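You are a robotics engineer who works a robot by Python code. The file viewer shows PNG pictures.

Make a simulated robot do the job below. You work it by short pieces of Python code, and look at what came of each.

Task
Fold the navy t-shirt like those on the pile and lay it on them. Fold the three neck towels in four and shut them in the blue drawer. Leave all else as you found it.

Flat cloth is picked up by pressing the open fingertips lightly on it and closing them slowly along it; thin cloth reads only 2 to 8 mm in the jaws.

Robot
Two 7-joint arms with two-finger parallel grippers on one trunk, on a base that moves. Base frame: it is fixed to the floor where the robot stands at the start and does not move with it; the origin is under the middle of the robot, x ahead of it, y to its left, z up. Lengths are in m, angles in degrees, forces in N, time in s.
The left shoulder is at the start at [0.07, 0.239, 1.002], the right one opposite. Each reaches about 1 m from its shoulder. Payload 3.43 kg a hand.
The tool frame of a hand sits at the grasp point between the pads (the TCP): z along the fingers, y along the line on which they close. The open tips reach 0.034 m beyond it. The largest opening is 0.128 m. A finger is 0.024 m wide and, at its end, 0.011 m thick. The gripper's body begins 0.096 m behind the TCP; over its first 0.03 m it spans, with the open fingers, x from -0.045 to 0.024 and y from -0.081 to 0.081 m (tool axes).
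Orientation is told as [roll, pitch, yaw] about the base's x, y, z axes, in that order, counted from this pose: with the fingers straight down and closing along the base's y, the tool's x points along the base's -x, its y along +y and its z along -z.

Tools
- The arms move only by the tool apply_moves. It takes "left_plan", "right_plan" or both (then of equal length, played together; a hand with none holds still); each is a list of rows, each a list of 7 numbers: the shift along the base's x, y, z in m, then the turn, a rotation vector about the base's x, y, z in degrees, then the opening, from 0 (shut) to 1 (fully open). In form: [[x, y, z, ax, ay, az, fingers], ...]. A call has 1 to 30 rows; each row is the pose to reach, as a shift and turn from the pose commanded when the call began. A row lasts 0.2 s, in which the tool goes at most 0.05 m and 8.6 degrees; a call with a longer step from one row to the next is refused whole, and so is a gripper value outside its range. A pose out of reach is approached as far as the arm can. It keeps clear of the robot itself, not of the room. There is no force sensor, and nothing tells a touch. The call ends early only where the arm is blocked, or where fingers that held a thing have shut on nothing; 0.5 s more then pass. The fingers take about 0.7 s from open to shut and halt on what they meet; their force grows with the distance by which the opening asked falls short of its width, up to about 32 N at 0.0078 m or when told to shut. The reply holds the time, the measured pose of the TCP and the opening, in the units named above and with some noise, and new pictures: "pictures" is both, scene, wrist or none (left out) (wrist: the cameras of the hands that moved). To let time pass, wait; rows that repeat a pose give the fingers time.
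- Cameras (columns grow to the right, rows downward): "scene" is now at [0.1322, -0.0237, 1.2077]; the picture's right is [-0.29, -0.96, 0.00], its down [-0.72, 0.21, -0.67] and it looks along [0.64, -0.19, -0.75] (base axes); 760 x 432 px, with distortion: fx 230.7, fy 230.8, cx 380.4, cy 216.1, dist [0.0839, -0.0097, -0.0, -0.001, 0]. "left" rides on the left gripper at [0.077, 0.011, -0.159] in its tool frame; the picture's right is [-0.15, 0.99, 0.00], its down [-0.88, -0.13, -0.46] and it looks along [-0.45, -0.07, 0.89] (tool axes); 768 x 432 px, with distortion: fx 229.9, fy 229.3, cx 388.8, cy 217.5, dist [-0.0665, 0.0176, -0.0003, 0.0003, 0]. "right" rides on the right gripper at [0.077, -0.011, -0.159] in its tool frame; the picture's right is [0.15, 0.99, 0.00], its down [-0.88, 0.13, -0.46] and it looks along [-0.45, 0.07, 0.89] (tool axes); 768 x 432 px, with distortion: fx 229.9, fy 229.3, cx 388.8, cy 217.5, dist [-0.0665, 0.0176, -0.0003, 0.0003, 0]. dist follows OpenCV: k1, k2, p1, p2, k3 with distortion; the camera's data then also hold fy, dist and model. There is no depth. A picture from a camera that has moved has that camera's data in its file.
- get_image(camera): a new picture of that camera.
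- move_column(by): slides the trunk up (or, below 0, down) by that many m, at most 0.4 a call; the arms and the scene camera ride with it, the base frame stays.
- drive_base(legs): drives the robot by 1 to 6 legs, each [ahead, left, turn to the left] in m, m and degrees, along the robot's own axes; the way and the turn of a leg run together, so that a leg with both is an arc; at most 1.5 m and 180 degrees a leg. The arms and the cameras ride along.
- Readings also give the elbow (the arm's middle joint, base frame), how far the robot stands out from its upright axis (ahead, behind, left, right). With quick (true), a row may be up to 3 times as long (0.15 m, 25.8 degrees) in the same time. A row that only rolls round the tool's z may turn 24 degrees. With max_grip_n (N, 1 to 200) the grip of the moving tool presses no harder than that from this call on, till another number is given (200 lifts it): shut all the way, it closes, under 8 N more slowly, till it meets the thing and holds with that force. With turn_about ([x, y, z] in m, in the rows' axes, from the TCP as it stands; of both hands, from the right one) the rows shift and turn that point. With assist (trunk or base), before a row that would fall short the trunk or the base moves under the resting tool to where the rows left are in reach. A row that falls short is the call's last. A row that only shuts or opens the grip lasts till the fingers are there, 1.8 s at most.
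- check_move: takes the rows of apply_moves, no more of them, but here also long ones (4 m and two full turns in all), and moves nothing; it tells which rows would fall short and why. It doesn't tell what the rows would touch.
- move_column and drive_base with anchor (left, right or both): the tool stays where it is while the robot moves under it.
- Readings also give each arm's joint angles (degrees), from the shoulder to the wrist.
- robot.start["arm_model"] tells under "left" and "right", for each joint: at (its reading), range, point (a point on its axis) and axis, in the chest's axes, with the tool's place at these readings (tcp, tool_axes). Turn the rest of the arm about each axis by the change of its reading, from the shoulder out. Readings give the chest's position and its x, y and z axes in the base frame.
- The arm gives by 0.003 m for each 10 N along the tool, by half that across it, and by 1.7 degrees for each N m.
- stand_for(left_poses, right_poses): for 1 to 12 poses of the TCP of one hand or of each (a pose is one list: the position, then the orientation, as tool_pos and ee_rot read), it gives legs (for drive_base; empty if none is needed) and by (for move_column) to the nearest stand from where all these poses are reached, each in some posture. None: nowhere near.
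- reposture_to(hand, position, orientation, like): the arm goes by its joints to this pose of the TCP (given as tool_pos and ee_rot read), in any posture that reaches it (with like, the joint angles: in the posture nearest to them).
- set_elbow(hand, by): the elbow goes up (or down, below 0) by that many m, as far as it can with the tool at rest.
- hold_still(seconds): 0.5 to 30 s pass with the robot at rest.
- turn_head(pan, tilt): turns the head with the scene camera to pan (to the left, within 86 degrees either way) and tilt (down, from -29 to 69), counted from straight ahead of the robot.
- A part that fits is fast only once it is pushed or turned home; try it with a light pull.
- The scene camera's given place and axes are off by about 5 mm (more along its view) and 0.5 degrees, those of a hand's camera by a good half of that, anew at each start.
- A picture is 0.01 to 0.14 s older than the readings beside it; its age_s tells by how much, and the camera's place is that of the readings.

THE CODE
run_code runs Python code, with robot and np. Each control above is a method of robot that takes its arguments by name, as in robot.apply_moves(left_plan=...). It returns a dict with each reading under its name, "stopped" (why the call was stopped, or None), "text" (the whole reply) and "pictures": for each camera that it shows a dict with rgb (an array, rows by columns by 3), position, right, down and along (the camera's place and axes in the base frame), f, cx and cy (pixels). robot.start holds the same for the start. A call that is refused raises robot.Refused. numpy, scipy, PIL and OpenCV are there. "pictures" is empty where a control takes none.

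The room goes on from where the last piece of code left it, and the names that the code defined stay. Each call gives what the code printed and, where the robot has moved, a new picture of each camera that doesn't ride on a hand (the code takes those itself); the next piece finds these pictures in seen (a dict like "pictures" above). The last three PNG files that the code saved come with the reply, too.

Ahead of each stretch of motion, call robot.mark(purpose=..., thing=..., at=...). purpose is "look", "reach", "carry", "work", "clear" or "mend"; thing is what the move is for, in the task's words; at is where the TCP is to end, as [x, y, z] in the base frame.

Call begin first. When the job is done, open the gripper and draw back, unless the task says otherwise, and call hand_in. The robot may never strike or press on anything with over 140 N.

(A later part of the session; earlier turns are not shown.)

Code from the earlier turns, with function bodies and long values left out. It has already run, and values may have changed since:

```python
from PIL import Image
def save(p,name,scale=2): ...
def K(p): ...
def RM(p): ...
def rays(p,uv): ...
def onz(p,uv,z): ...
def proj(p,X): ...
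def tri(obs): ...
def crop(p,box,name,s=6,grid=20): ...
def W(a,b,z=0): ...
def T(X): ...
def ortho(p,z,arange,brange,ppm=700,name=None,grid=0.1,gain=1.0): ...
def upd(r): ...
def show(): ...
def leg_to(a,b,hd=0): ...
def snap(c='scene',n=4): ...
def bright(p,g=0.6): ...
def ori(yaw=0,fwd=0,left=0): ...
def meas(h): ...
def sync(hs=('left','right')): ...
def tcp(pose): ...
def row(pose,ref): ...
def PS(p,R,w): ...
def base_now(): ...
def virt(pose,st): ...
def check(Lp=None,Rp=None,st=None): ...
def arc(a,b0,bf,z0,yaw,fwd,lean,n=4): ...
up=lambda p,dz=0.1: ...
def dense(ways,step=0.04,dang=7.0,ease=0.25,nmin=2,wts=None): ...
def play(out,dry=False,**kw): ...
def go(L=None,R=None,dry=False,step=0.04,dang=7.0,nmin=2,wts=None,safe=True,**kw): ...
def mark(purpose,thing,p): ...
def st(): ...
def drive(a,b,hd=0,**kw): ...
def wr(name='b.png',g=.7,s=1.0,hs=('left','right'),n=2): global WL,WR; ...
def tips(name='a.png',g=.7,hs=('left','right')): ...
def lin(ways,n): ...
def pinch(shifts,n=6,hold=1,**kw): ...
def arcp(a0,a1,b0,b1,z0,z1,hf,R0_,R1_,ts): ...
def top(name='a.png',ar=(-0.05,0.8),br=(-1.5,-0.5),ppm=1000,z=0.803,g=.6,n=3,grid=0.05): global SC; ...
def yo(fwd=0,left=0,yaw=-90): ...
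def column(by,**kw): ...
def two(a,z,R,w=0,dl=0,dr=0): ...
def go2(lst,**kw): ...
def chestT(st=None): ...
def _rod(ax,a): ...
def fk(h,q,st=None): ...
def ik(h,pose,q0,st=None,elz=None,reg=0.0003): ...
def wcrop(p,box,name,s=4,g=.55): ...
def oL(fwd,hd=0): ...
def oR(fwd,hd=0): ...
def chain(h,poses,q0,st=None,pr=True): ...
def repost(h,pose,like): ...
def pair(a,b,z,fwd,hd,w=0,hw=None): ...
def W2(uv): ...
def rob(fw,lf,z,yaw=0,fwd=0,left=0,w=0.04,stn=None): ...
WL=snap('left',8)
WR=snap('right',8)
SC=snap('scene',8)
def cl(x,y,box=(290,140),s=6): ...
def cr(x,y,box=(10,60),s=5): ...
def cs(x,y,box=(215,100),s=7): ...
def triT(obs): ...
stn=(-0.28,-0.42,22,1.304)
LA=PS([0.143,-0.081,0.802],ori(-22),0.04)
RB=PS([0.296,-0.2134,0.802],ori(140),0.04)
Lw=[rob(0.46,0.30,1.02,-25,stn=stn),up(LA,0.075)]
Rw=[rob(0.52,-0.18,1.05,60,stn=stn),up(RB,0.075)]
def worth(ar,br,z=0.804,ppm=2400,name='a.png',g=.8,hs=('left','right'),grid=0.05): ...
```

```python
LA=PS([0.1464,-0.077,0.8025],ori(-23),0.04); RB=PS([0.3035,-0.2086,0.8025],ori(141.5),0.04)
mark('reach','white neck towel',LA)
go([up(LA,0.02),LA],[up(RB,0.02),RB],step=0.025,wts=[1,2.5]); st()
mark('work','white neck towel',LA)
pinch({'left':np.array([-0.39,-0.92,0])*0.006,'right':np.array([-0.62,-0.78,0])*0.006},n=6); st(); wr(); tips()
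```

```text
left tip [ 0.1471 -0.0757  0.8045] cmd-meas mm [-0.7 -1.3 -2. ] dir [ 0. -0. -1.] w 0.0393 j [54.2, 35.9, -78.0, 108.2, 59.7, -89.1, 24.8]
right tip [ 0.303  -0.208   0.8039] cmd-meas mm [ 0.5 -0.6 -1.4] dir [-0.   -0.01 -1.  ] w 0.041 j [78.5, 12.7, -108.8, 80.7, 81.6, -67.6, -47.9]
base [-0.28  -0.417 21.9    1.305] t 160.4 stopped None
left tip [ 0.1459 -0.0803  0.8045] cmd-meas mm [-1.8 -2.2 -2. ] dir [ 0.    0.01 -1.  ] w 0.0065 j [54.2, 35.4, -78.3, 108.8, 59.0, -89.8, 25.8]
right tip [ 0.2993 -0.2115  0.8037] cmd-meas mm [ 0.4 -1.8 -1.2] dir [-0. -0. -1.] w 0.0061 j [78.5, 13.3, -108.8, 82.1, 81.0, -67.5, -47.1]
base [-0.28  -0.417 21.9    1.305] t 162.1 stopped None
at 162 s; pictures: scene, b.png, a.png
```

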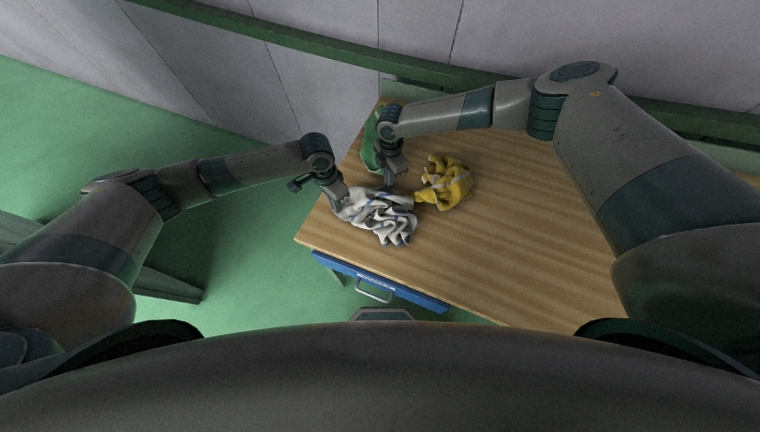

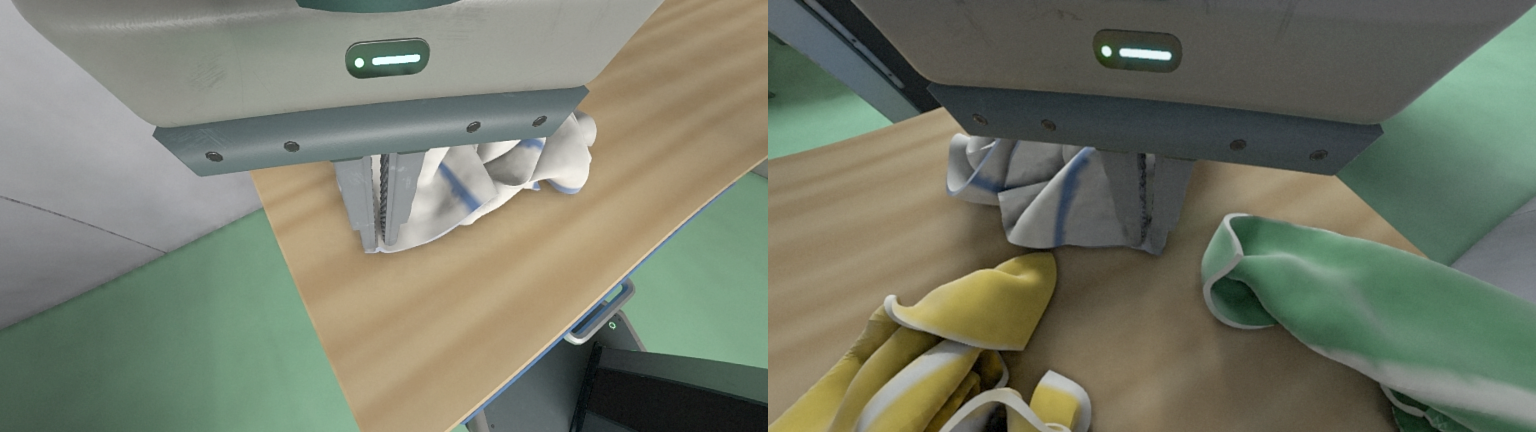

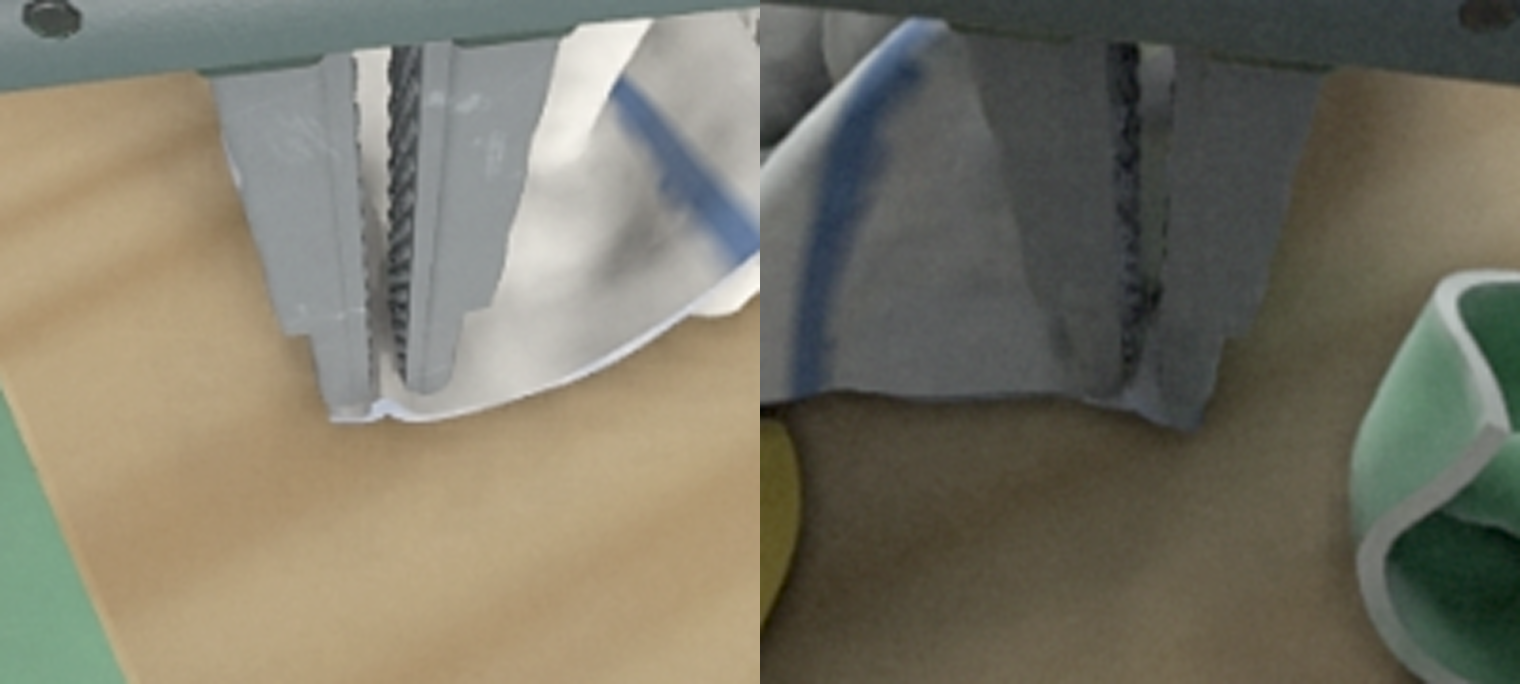

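```python
sq=[pair(0.215,-0.16,0.90,3,50,0,0.104),pair(0.19,-0.20,1.08,18,36,0,0.11),pair(0.17,-0.235,1.30,45,22,0,0.112)]
go2(sq,dry=True)
mark('work','white neck towel',sq[-1][0])
go2(sq,step=0.04); st(); wr()
```

```text
14 rows: every row is in reach
left tip [ 0.1283 -0.13    1.3   ] cmd-meas mm [-0.2 -1.2 -0. ] dir [ 0.65  0.27 -0.71] w 0.0041 j [125.1, 31.9, -83.6, 143.6, 85.9, -97.7, 21.1]
right tip [ 0.2118 -0.3387  1.2997] cmd-meas mm [ 0.1 -0.2  0.3] dir [ 0.65  0.27 -0.71] w 0.0041 j [127.4, 31.3, -86.2, 143.2, 85.9, -94.8, 21.4]
base [-0.28  -0.417 21.9    1.304] t 166.1 stopped None
at 167 s; pictures: scene, b.png
```

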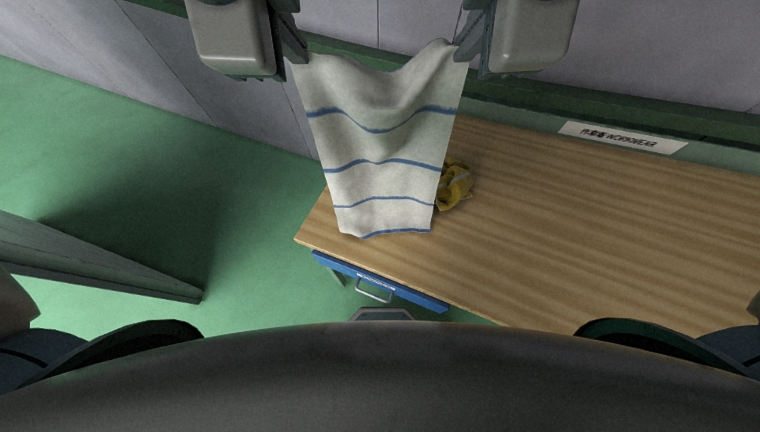

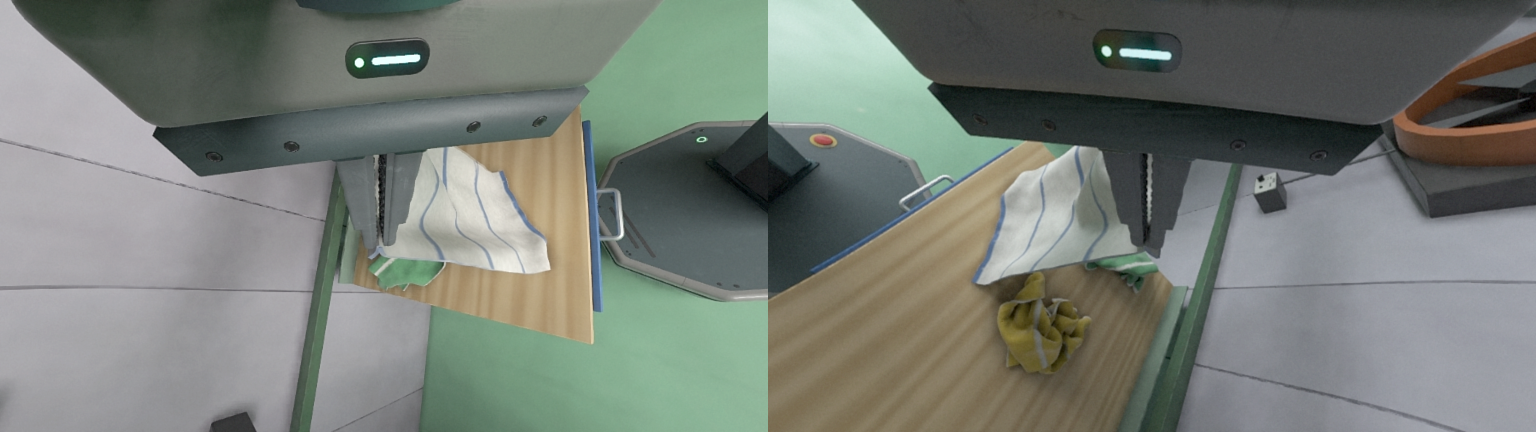

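```python
SC=snap('scene',4)
print('low right',triT([(SC,(430.5,231)),(WR,W2((975-768,283))),(WL,W2((500,172)))]))
print('low left',triT([(SC,(340,233)),(WL,W2((549,270))),(WR,W2((1022-768,172)))]))
print('s1 R',triT([(SC,(457,112)),(WR,W2((1085-768,261)))]),'s1 L',triT([(SC,(307,115)),(WL,W2((444,259)))]))
print('s2 R',triT([(SC,(442,171)),(WR,W2((1030-768,274)))]),'s2 L',triT([(SC,(324,171)),(WL,W2((491,269)))]))
crop(bright(SC,.8),(270,20,490,250),'a.png',4,10)
```

```text
low right (array([ 0.1879, -0.4018,  0.7868]), [-2.9, 0.1, 1.6, -2.0, 1.1, 1.4])
low left (array([ 0.0646, -0.134 ,  0.8176]), [-2.7, -1.4, -0.7, 1.5, 1.5, -1.9])
s1 R (array([ 0.2087, -0.3643,  1.2182]), [-0.9, -1.3, 2.4, -1.2]) s1 L (array([ 0.1172, -0.1179,  1.2024]), [-0.8, 1.1, 1.9, 1.0])
s2 R (array([ 0.2061, -0.3751,  1.0693]), [-1.0, -1.0, 2.0, -1.2]) s2 L (array([ 0.1148, -0.1153,  1.0502]), [-0.5, 0.5, 1.0, 0.5])
at 167 s; pictures: a.png
```

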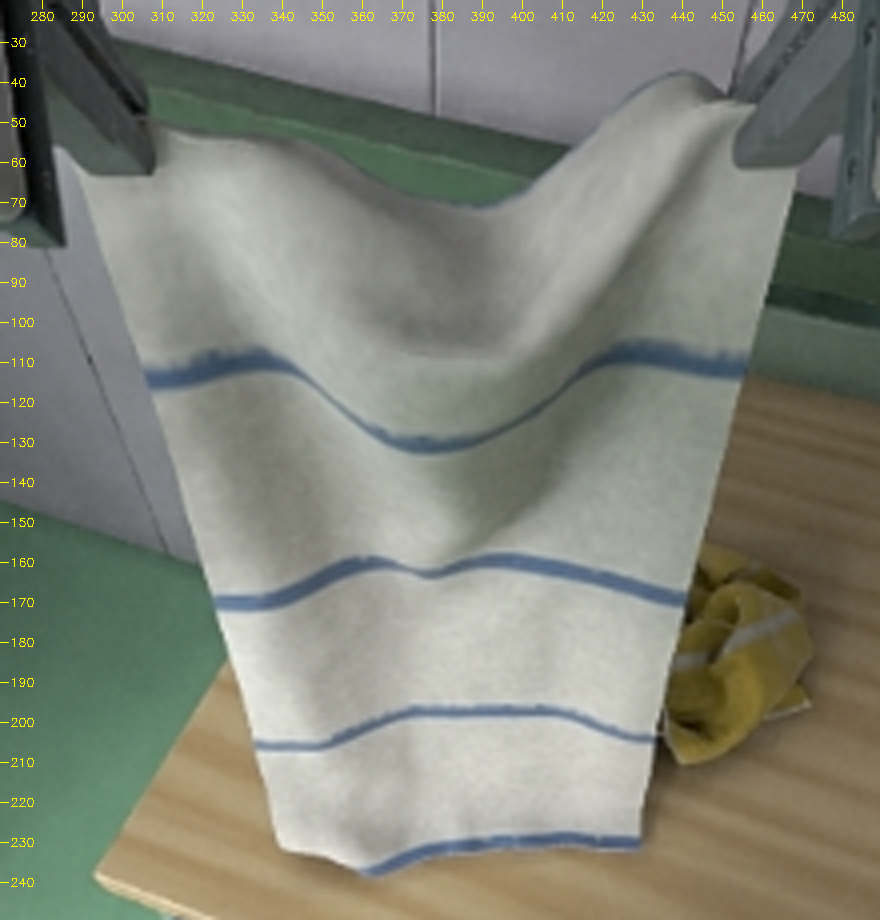

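```python
sq=[pair(0.172,-0.234,1.335,43,22,0,0.131)]
mark('carry','white neck towel',pair(-0.035,-1.0,1.335,43,0,0,0.131)[0])
go2(sq,step=0.02)
drive(-0.525,-1.0,0); st(); wr()
```

```text
left tip [-0.0388 -0.8545  1.3345] cmd-meas mm [0. 0. 0.] dir [ 0.68  0.01 -0.73] w 0.0041 j [127.3, 36.5, -80.5, 139.3, 91.7, -97.4, 12.6]
right tip [-0.0351 -1.117   1.3351] cmd-meas mm [0. 0. 0.] dir [ 0.68  0.01 -0.73] w 0.0041 j [129.8, 35.5, -83.4, 139.0, 91.5, -95.0, 13.3]
base [-0.52  -0.997  0.5    1.304] t 172.6 stopped None
at 175 s; pictures: scene, b.png
```

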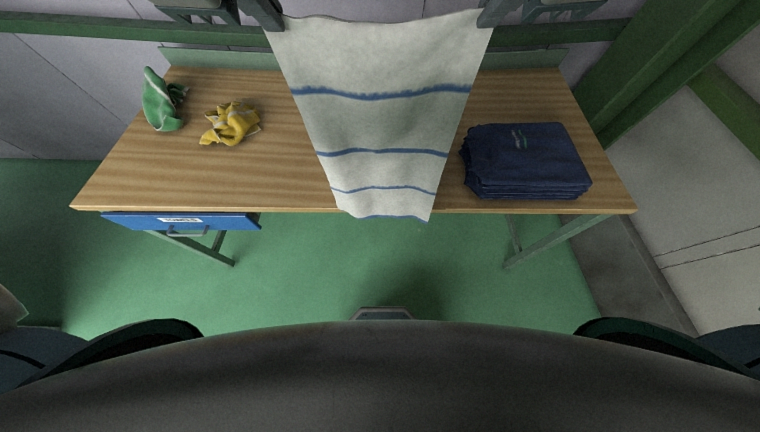

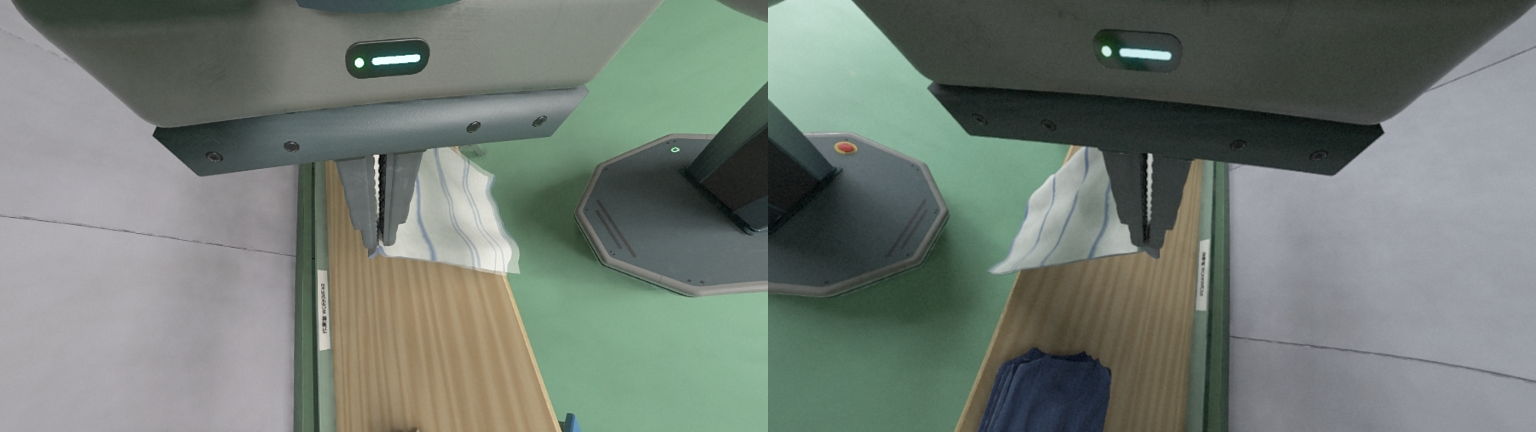

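```python
B0=-0.995; HW=0.133
sq=[pair(-0.025,B0+0.005,1.21,36,0),pair(0.10,B0,1.07,28,0),pair(0.26,B0,0.96,28,0),pair(0.37,B0,0.90,32,0)]
go2(sq,dry=True)
mark('work','white neck towel',sq[-1][0])
go2(sq,step=0.04); st(); wr(); top(ar=(-0.1,0.6),br=(-1.35,-0.6),ppm=1300,g=.8)
```

```text
16 rows: every row is in reach
left tip [ 0.3706 -0.8622  0.9   ] cmd-meas mm [-0.6  0.2 -0. ] dir [ 0.53  0.   -0.85] w 0.0041 j [80.9, 14.9, -102.1, 56.8, 63.2, -51.5, -35.0]
right tip [ 0.3702 -1.1284  0.8993] cmd-meas mm [-0.2  0.4  0.7] dir [ 0.53 -0.   -0.85] w 0.0041 j [81.9, 17.0, -104.1, 59.0, 63.5, -50.9, -32.5]
base [-0.52  -0.997  0.5    1.304] t 182.3 stopped None
at 185 s; pictures: scene, b.png, a.png
```

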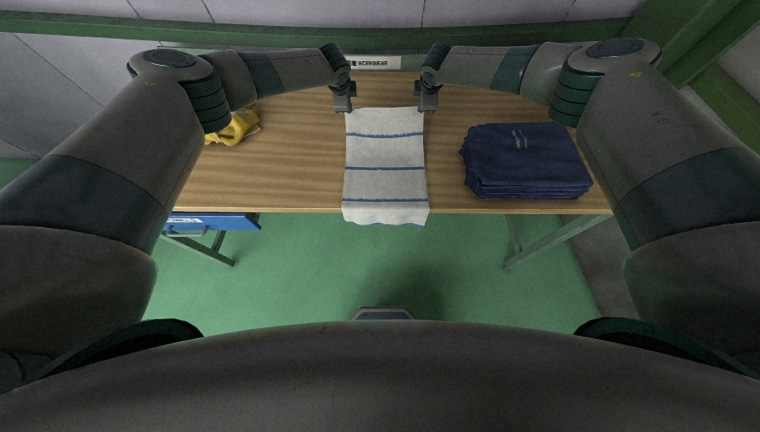

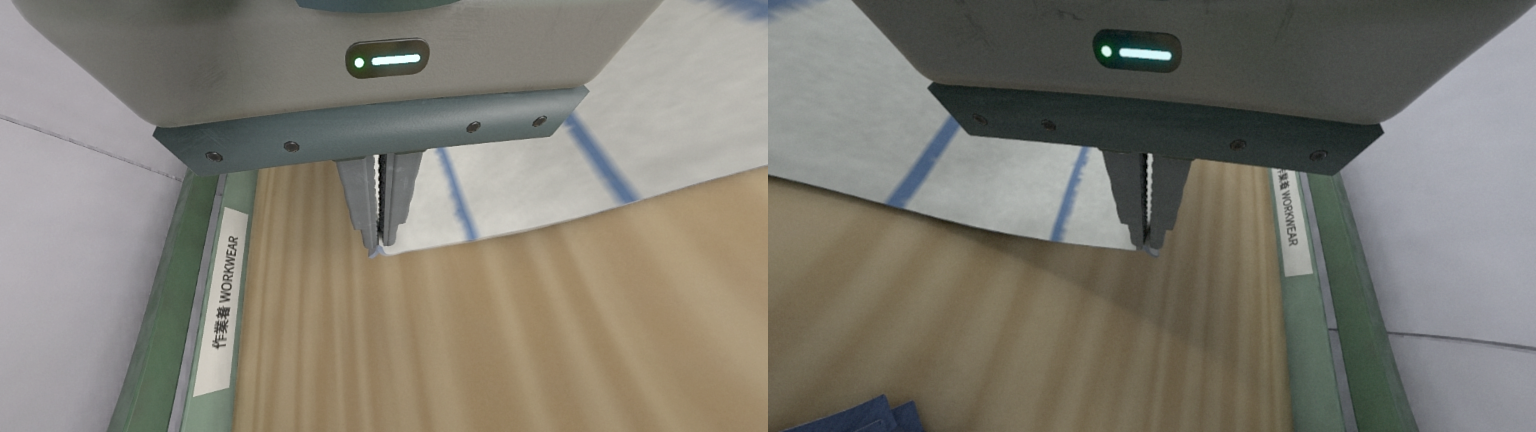

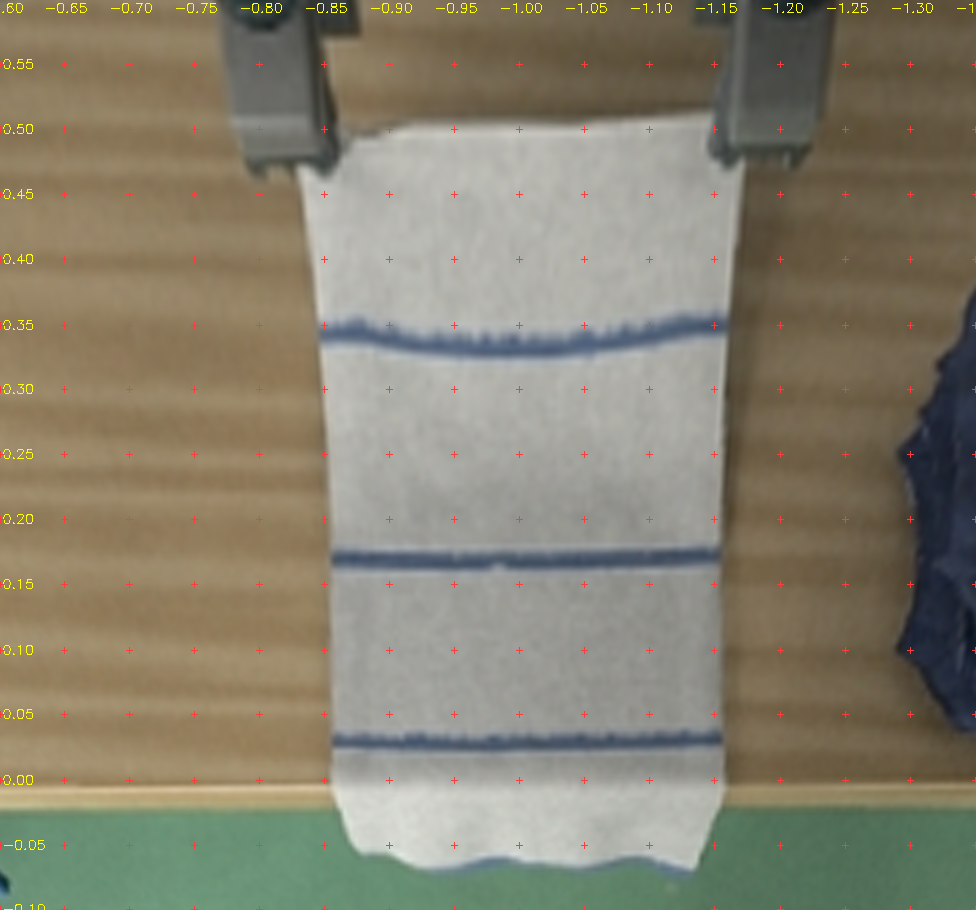

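```python
sq=[pair(0.435,B0,0.95,44,0)]
mark('work','white neck towel',sq[-1][0])
go2(sq,step=0.025); st(); wr(); top(ar=(-0.1,0.6),br=(-1.35,-0.6),ppm=1300,g=.8)
```

```text
left tip [ 0.4352 -0.8625  0.9497] cmd-meas mm [-0.2  0.5  0.3] dir [ 0.69  0.   -0.72] w 0.0041 j [81.7, 12.3, -101.5, 50.3, 54.0, -44.0, -31.6]
right tip [ 0.4356 -1.1278  0.9495] cmd-meas mm [-0.6 -0.2  0.5] dir [ 0.69  0.   -0.72] w 0.0041 j [83.0, 14.6, -104.7, 52.7, 54.8, -43.0, -28.4]
base [-0.52  -0.997  0.5    1.305] t 187.3 stopped None
at 187 s; pictures: scene, b.png, a.png
```

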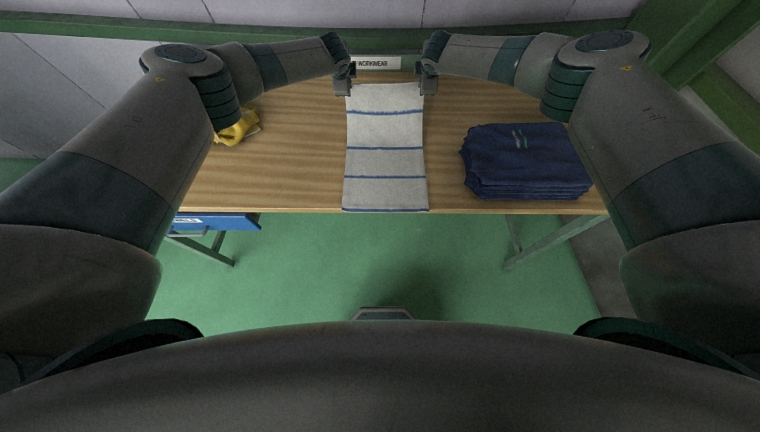

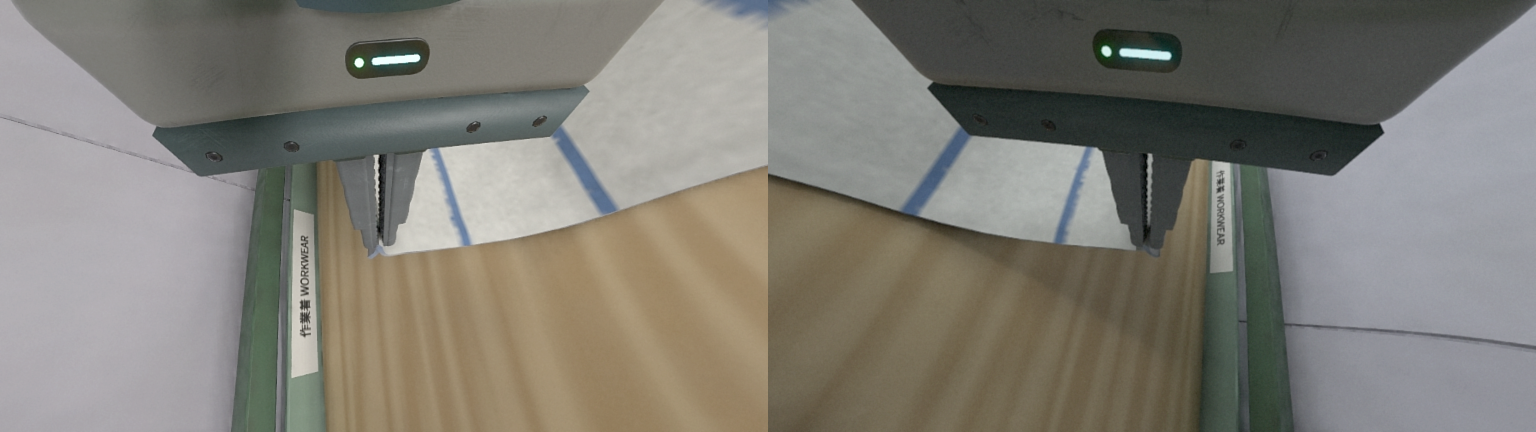

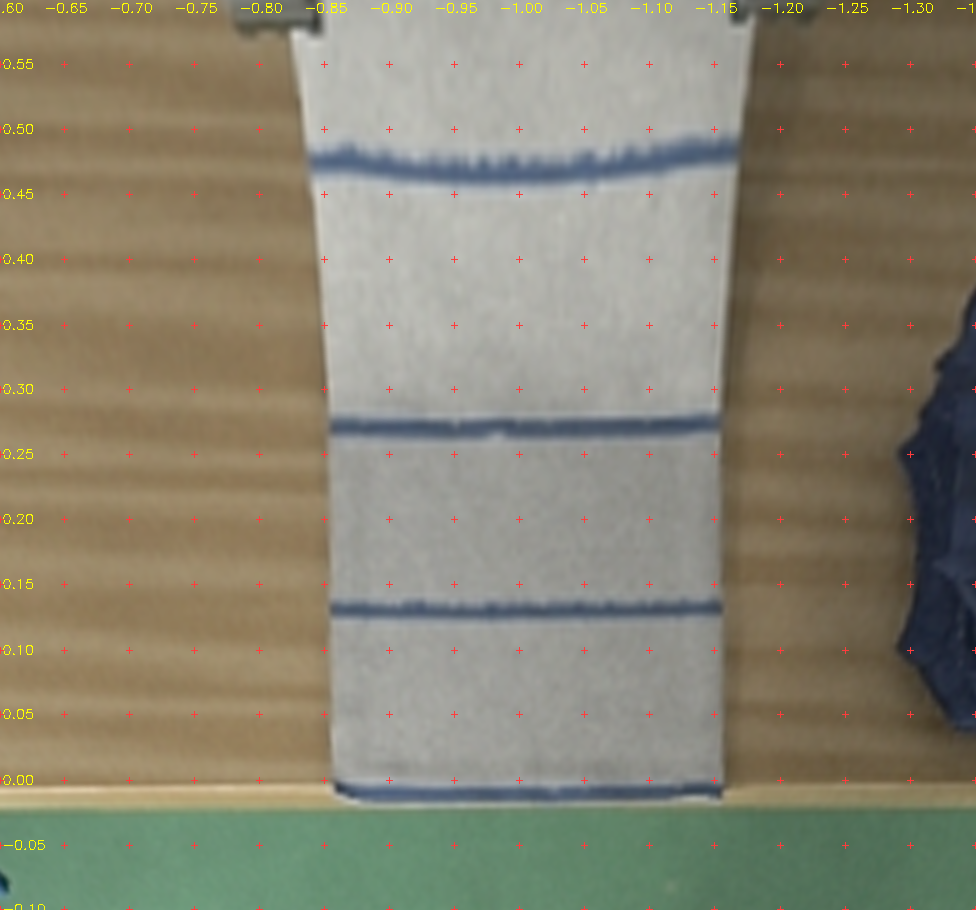

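```python
B0=-0.997
sq=[pair(0.34,B0,1.005,36,0),pair(0.21,B0,1.01,34,0),pair(0.09,B0,0.94,40,0),pair(0.032,B0,0.832,46,0)]
go2(sq,dry=True)
mark('work','white neck towel',sq[-1][0])
go2(sq,step=0.03); st(); wr(n=3); top(ar=(-0.1,0.4),br=(-1.25,-0.75),ppm=1800,g=.8)
worth((-0.06,0.32),((-1.0,-0.78),(-1.22,-1.0)),z=0.806,ppm=2200,name='c.png')
```

```text
13 rows: every row is in reach
left tip [ 0.0313 -0.8645  0.8318] cmd-meas mm [0.7 0.5 0.2] dir [ 0.72 -0.   -0.69] w 0.0041 j [67.3, 31.3, -117.5, 125.2, 5.1, -87.9, 22.8]
right tip [ 0.0319 -1.1305  0.832 ] cmd-meas mm [0.1 0.5 0. ] dir [ 0.72  0.   -0.7 ] w 0.0041 j [69.1, 32.2, -120.1, 126.1, 5.6, -87.9, 25.4]
base [-0.52  -0.997  0.5    1.304] t 191.8 stopped None
at 197 s; pictures: scene, b.png, a.png, c.png
```

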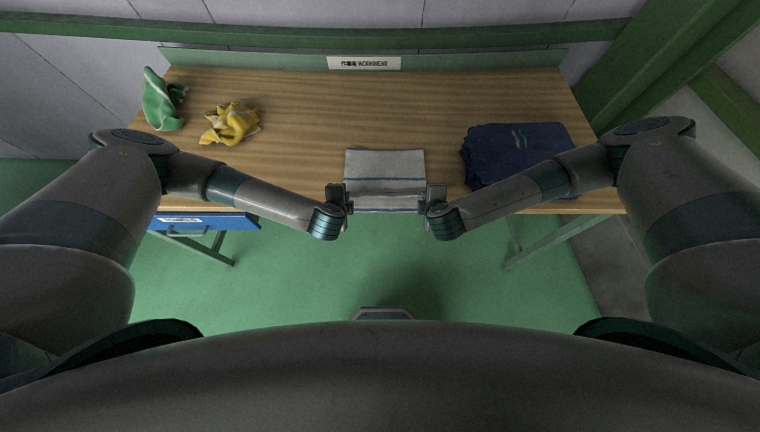

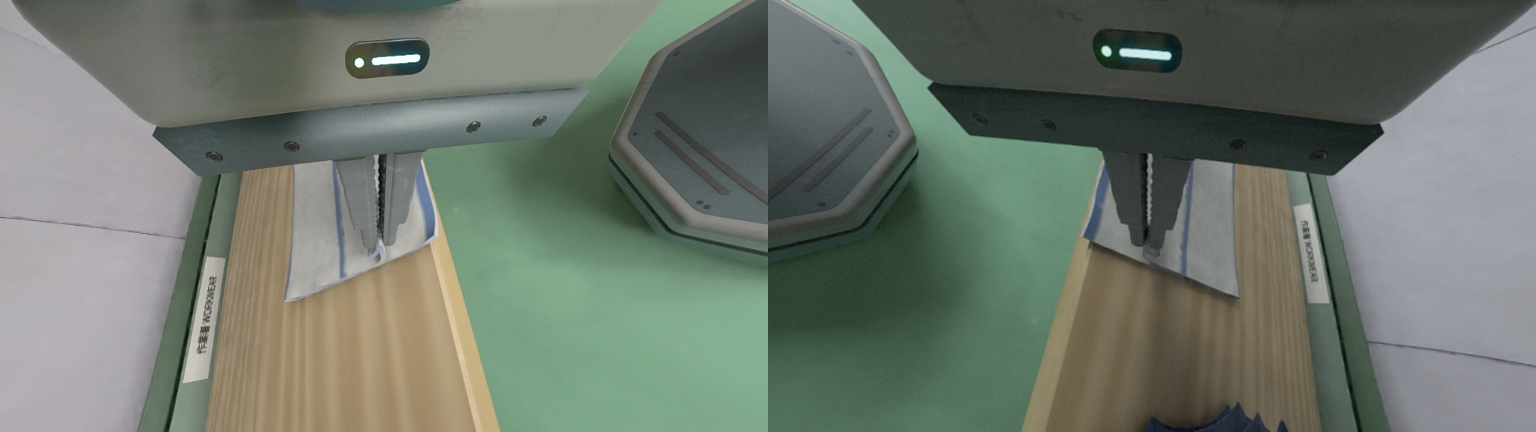

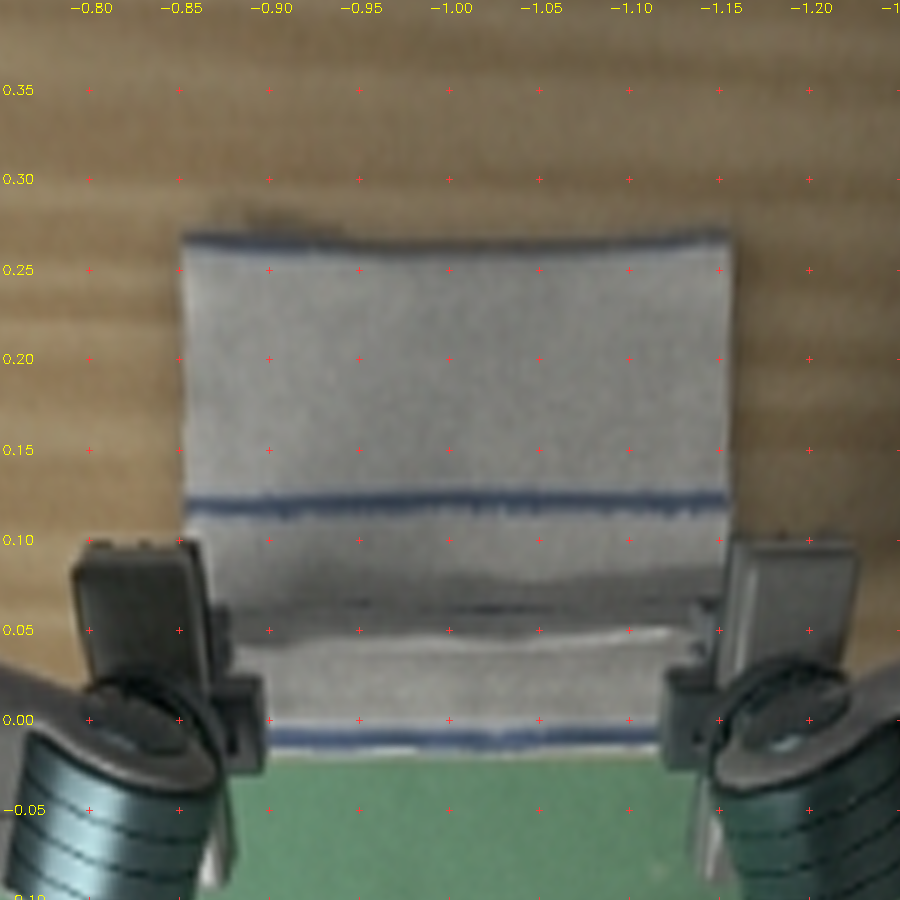

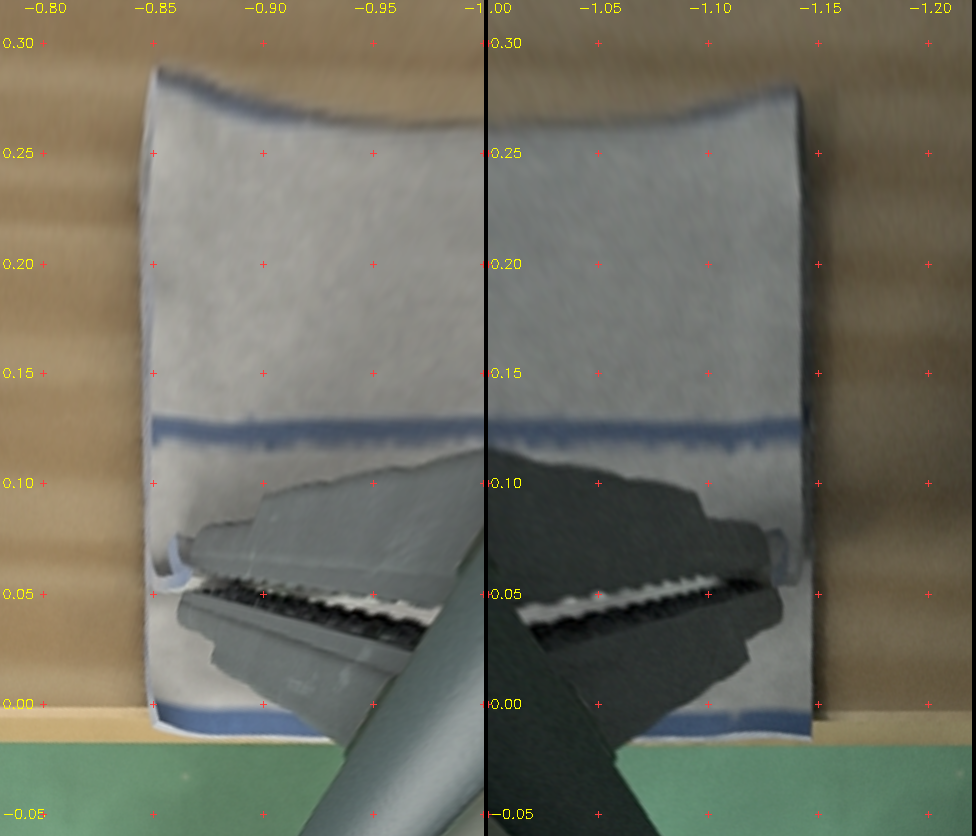

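```python
mark('work','white neck towel',pair(0.019,B0,0.826,42,0)[0])
go2([pair(0.019,B0,0.826,42,0)],step=0.01)
sq=[pair(0.022,B0,0.829,28,0,0.028),pair(0.005,B0,0.823,14,0,0.032),pair(-0.05,B0,0.82,8,0,0.034),pair(-0.06,B0,0.87,6,0,0.04)]
mark('clear','white neck towel',sq[-1][0])
go2(sq,wts=[1.3,1.2,2.2,1.2]); st(); wr(n=3); 
worth((-0.06,0.32),((-1.0,-0.78),(-1.22,-1.0)),z=0.808,ppm=2200,name='c.png')
```

```text
left tip [-0.0591 -0.8643  0.8702] cmd-meas mm [-0.9  0.3 -0.2] dir [ 0.1  -0.   -0.99] w 0.0406 j [80.8, 33.7, -108.8, 126.3, 62.8, -76.4, 7.2]
right tip [-0.0599 -1.13    0.8703] cmd-meas mm [-0.1 -0.  -0.3] dir [ 0.1   0.   -0.99] w 0.0384 j [82.8, 35.1, -111.6, 127.6, 62.5, -74.6, 9.2]
base [-0.52  -0.997  0.5    1.304] t 201.7 stopped None
at 202 s; pictures: scene, b.png, c.png
```

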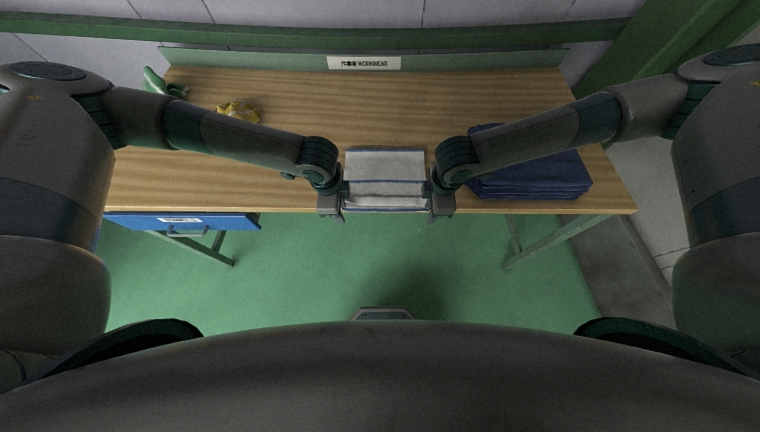

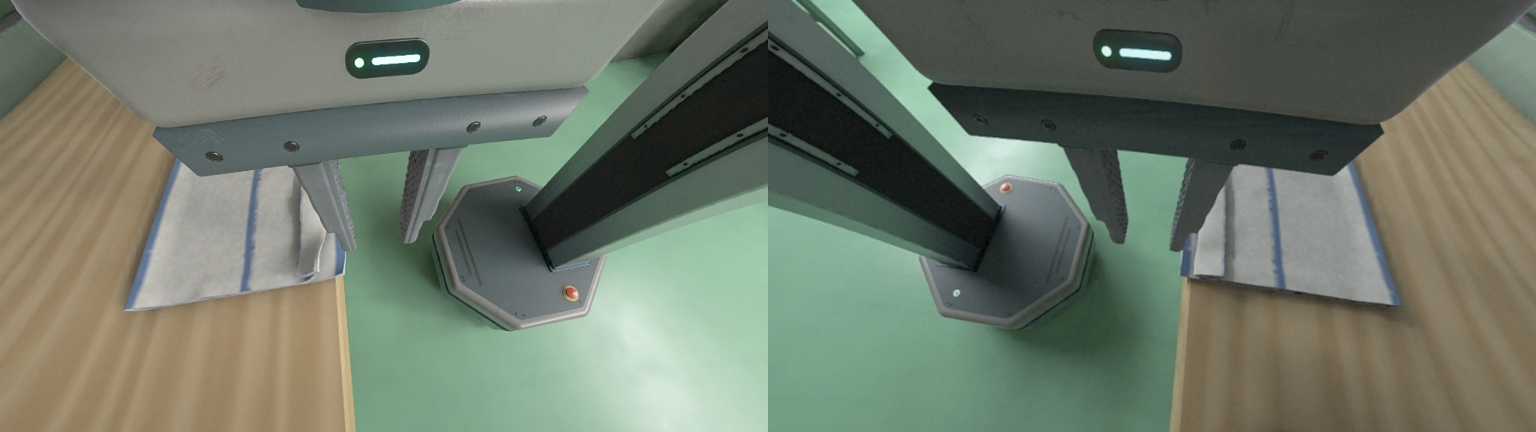

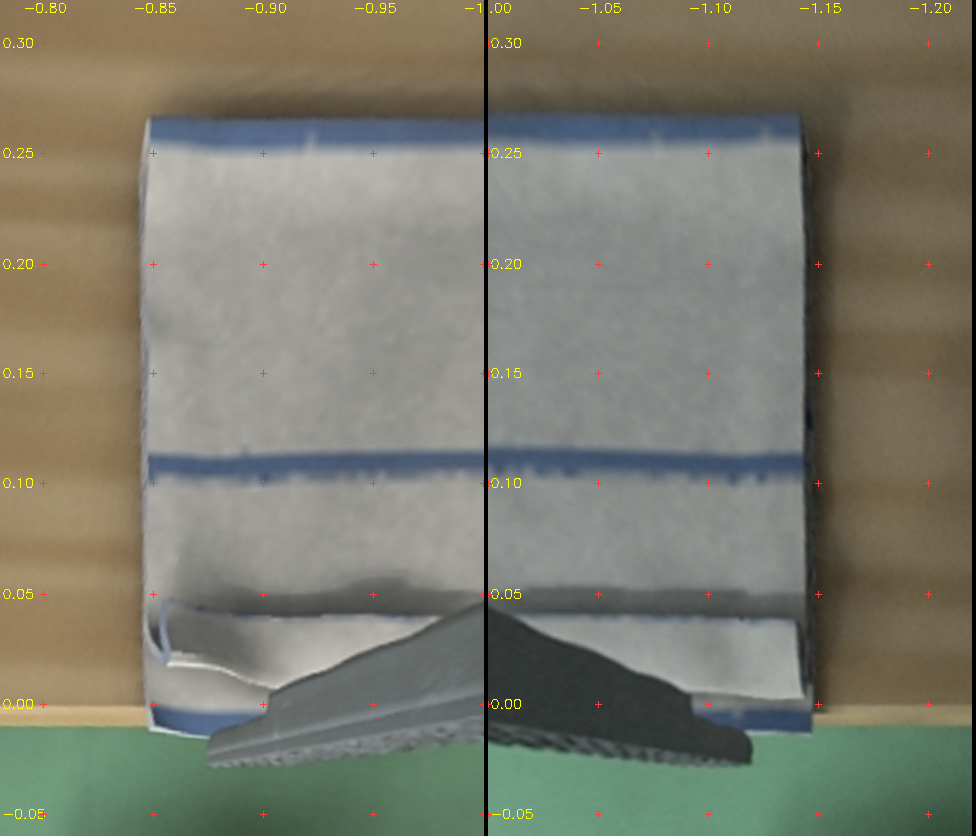

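```python
WL=snap('left',6);WR=snap('right',6)
a=wcrop(WL,(270,210,370,310),None,7,.9);b=wcrop(WR,(390,210,490,310),None,7,.8); Image.fromarray(np.hstack([a,b])).save('a.png')
SC=snap('scene',6); crop(bright(SC,.8),(330,170,440,220),'b.png',12,10)
```

```text
at 202 s; pictures: a.png, b.png
```

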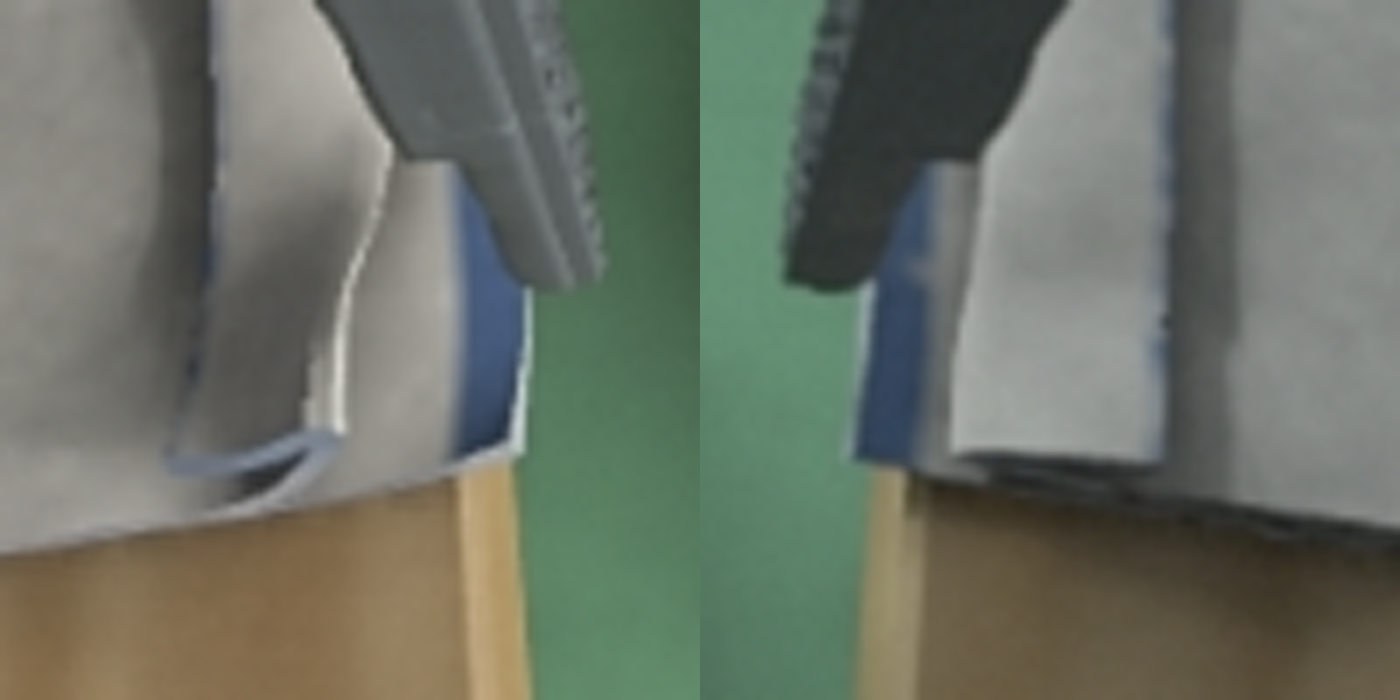

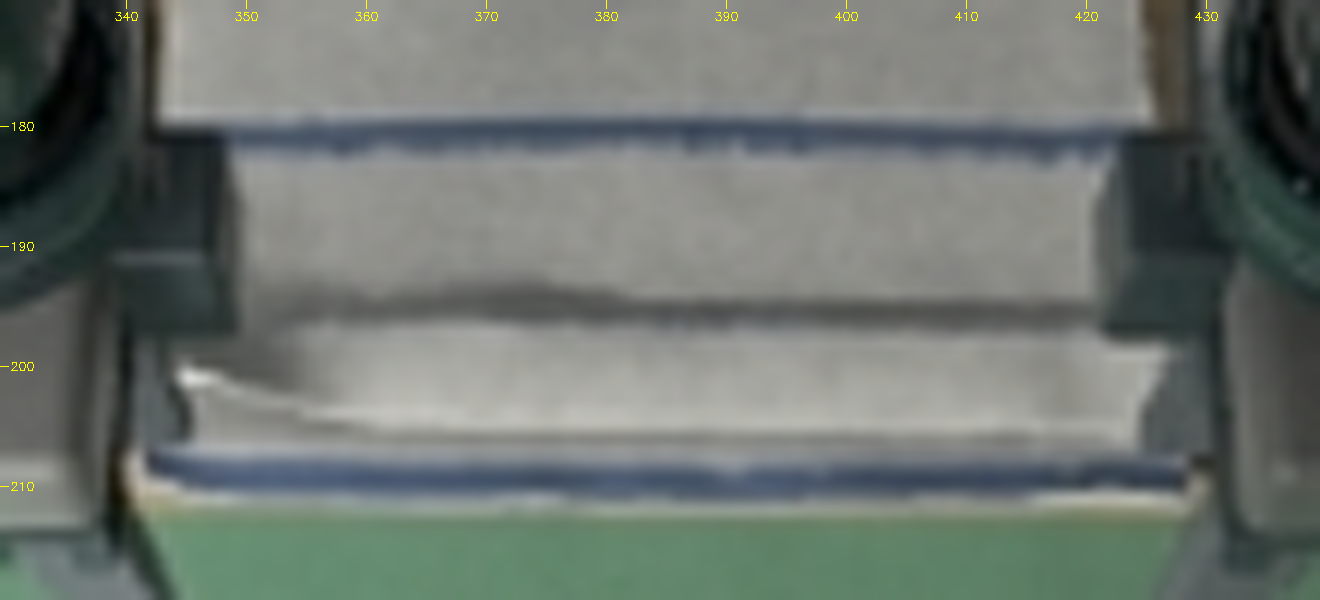

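```python
hw=0.105
sq=[pair(0.0,B0,0.865,-12,0,0.034,0.115),pair(0.040,B0,0.84,-25,0,0.034,hw),pair(0.040,B0,0.8175,-25,0,0.034,hw)]
mark('mend','white neck towel',sq[-1][0])
go2(sq,wts=[1,1,2.5]); st()
go2([pair(0.016,B0,0.8175,-25,0,0.034,hw),pair(-0.004,B0,0.821,-25,0,0.034,hw)],step=0.01); st()
wr(n=3); tips()
```

```text
left tip [ 0.0409 -0.8925  0.8191] cmd-meas mm [-0.9  0.5 -1.6] dir [-0.42  0.   -0.91] w 0.0354 j [75.8, 17.4, -103.9, 70.9, 102.8, -83.5, -39.3]
right tip [ 0.0395 -1.1019  0.8185] cmd-meas mm [ 0.5 -0.1 -1. ] dir [-0.42 -0.   -0.91] w 0.0352 j [76.7, 19.6, -105.7, 73.0, 104.0, -81.9, -38.5]
base [-0.52  -0.997  0.5    1.304] t 203.7 stopped None
left tip [-0.0031 -0.8919  0.8211] cmd-meas mm [-0.9 -0.1 -0.1] dir [-0.42  0.   -0.91] w 0.0357 j [75.6, 21.3, -104.2, 82.3, 100.5, -81.2, -31.7]
right tip [-0.0038 -1.1022  0.8212] cmd-meas mm [-0.2  0.2 -0.2] dir [-0.42 -0.   -0.91] w 0.0354 j [77.2, 23.1, -107.1, 84.1, 102.3, -78.8, -31.2]
base [-0.52  -0.997  0.5    1.305] t 205.0 stopped None
at 208 s; pictures: scene, b.png, a.png
```

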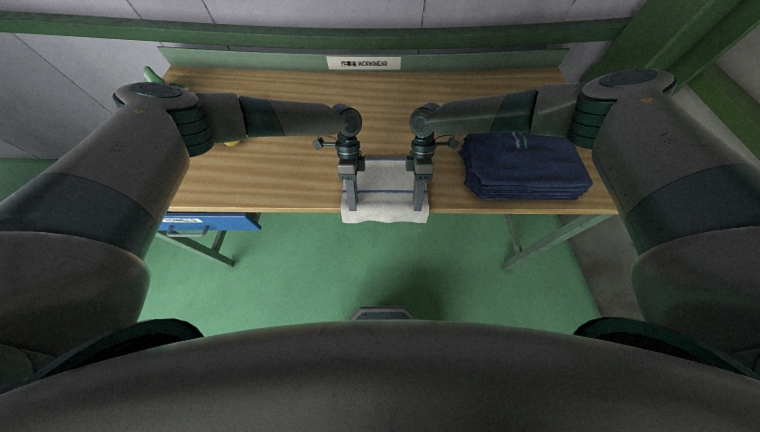

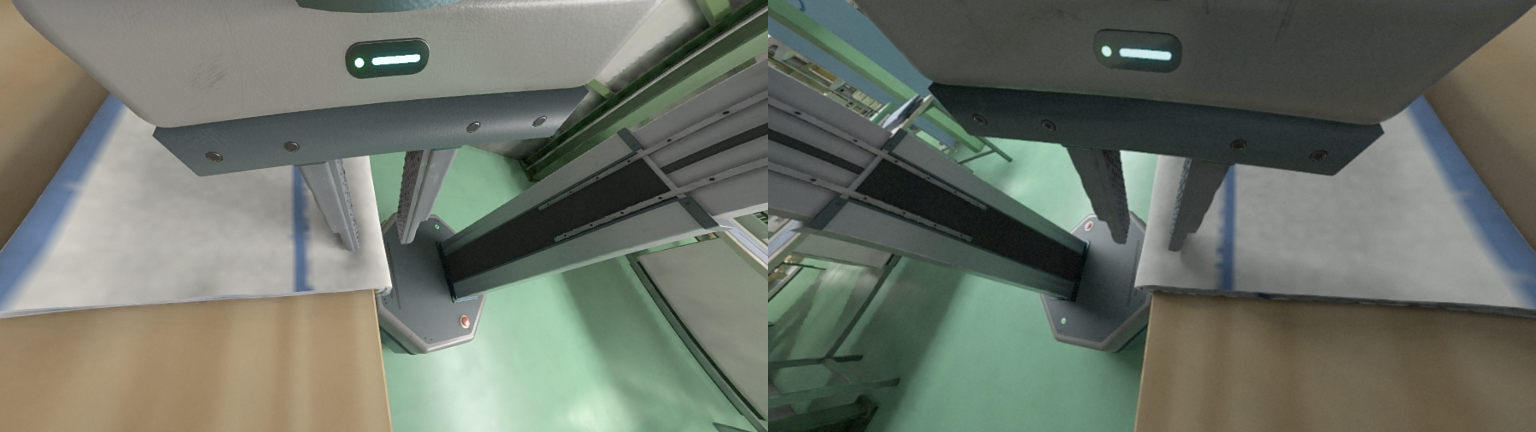

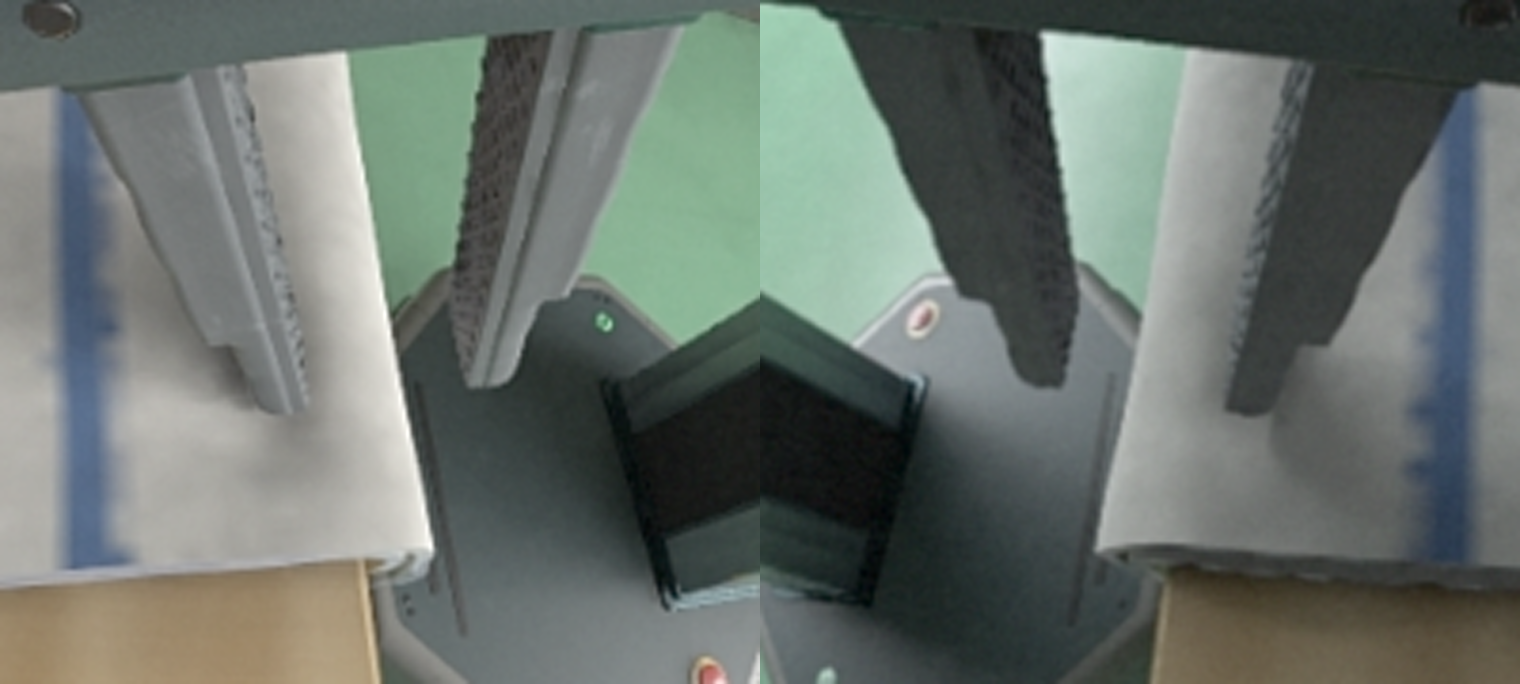

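```python
SC=snap('scene',6); crop(bright(SC,.8),(325,140,445,235),'b.png',10,10)
worth((-0.08,0.30),((-1.0,-0.78),(-1.22,-1.0)),z=0.806,ppm=2200,name='c.png')
a=wcrop(WL,(330,250,430,330),None,8,.9);b=wcrop(WR,(340,250,440,330),None,8,.7); Image.fromarray(np.hstack([a,b])).save('a.png')
```

```text
at 208 s; pictures: b.png, c.png, a.png
```

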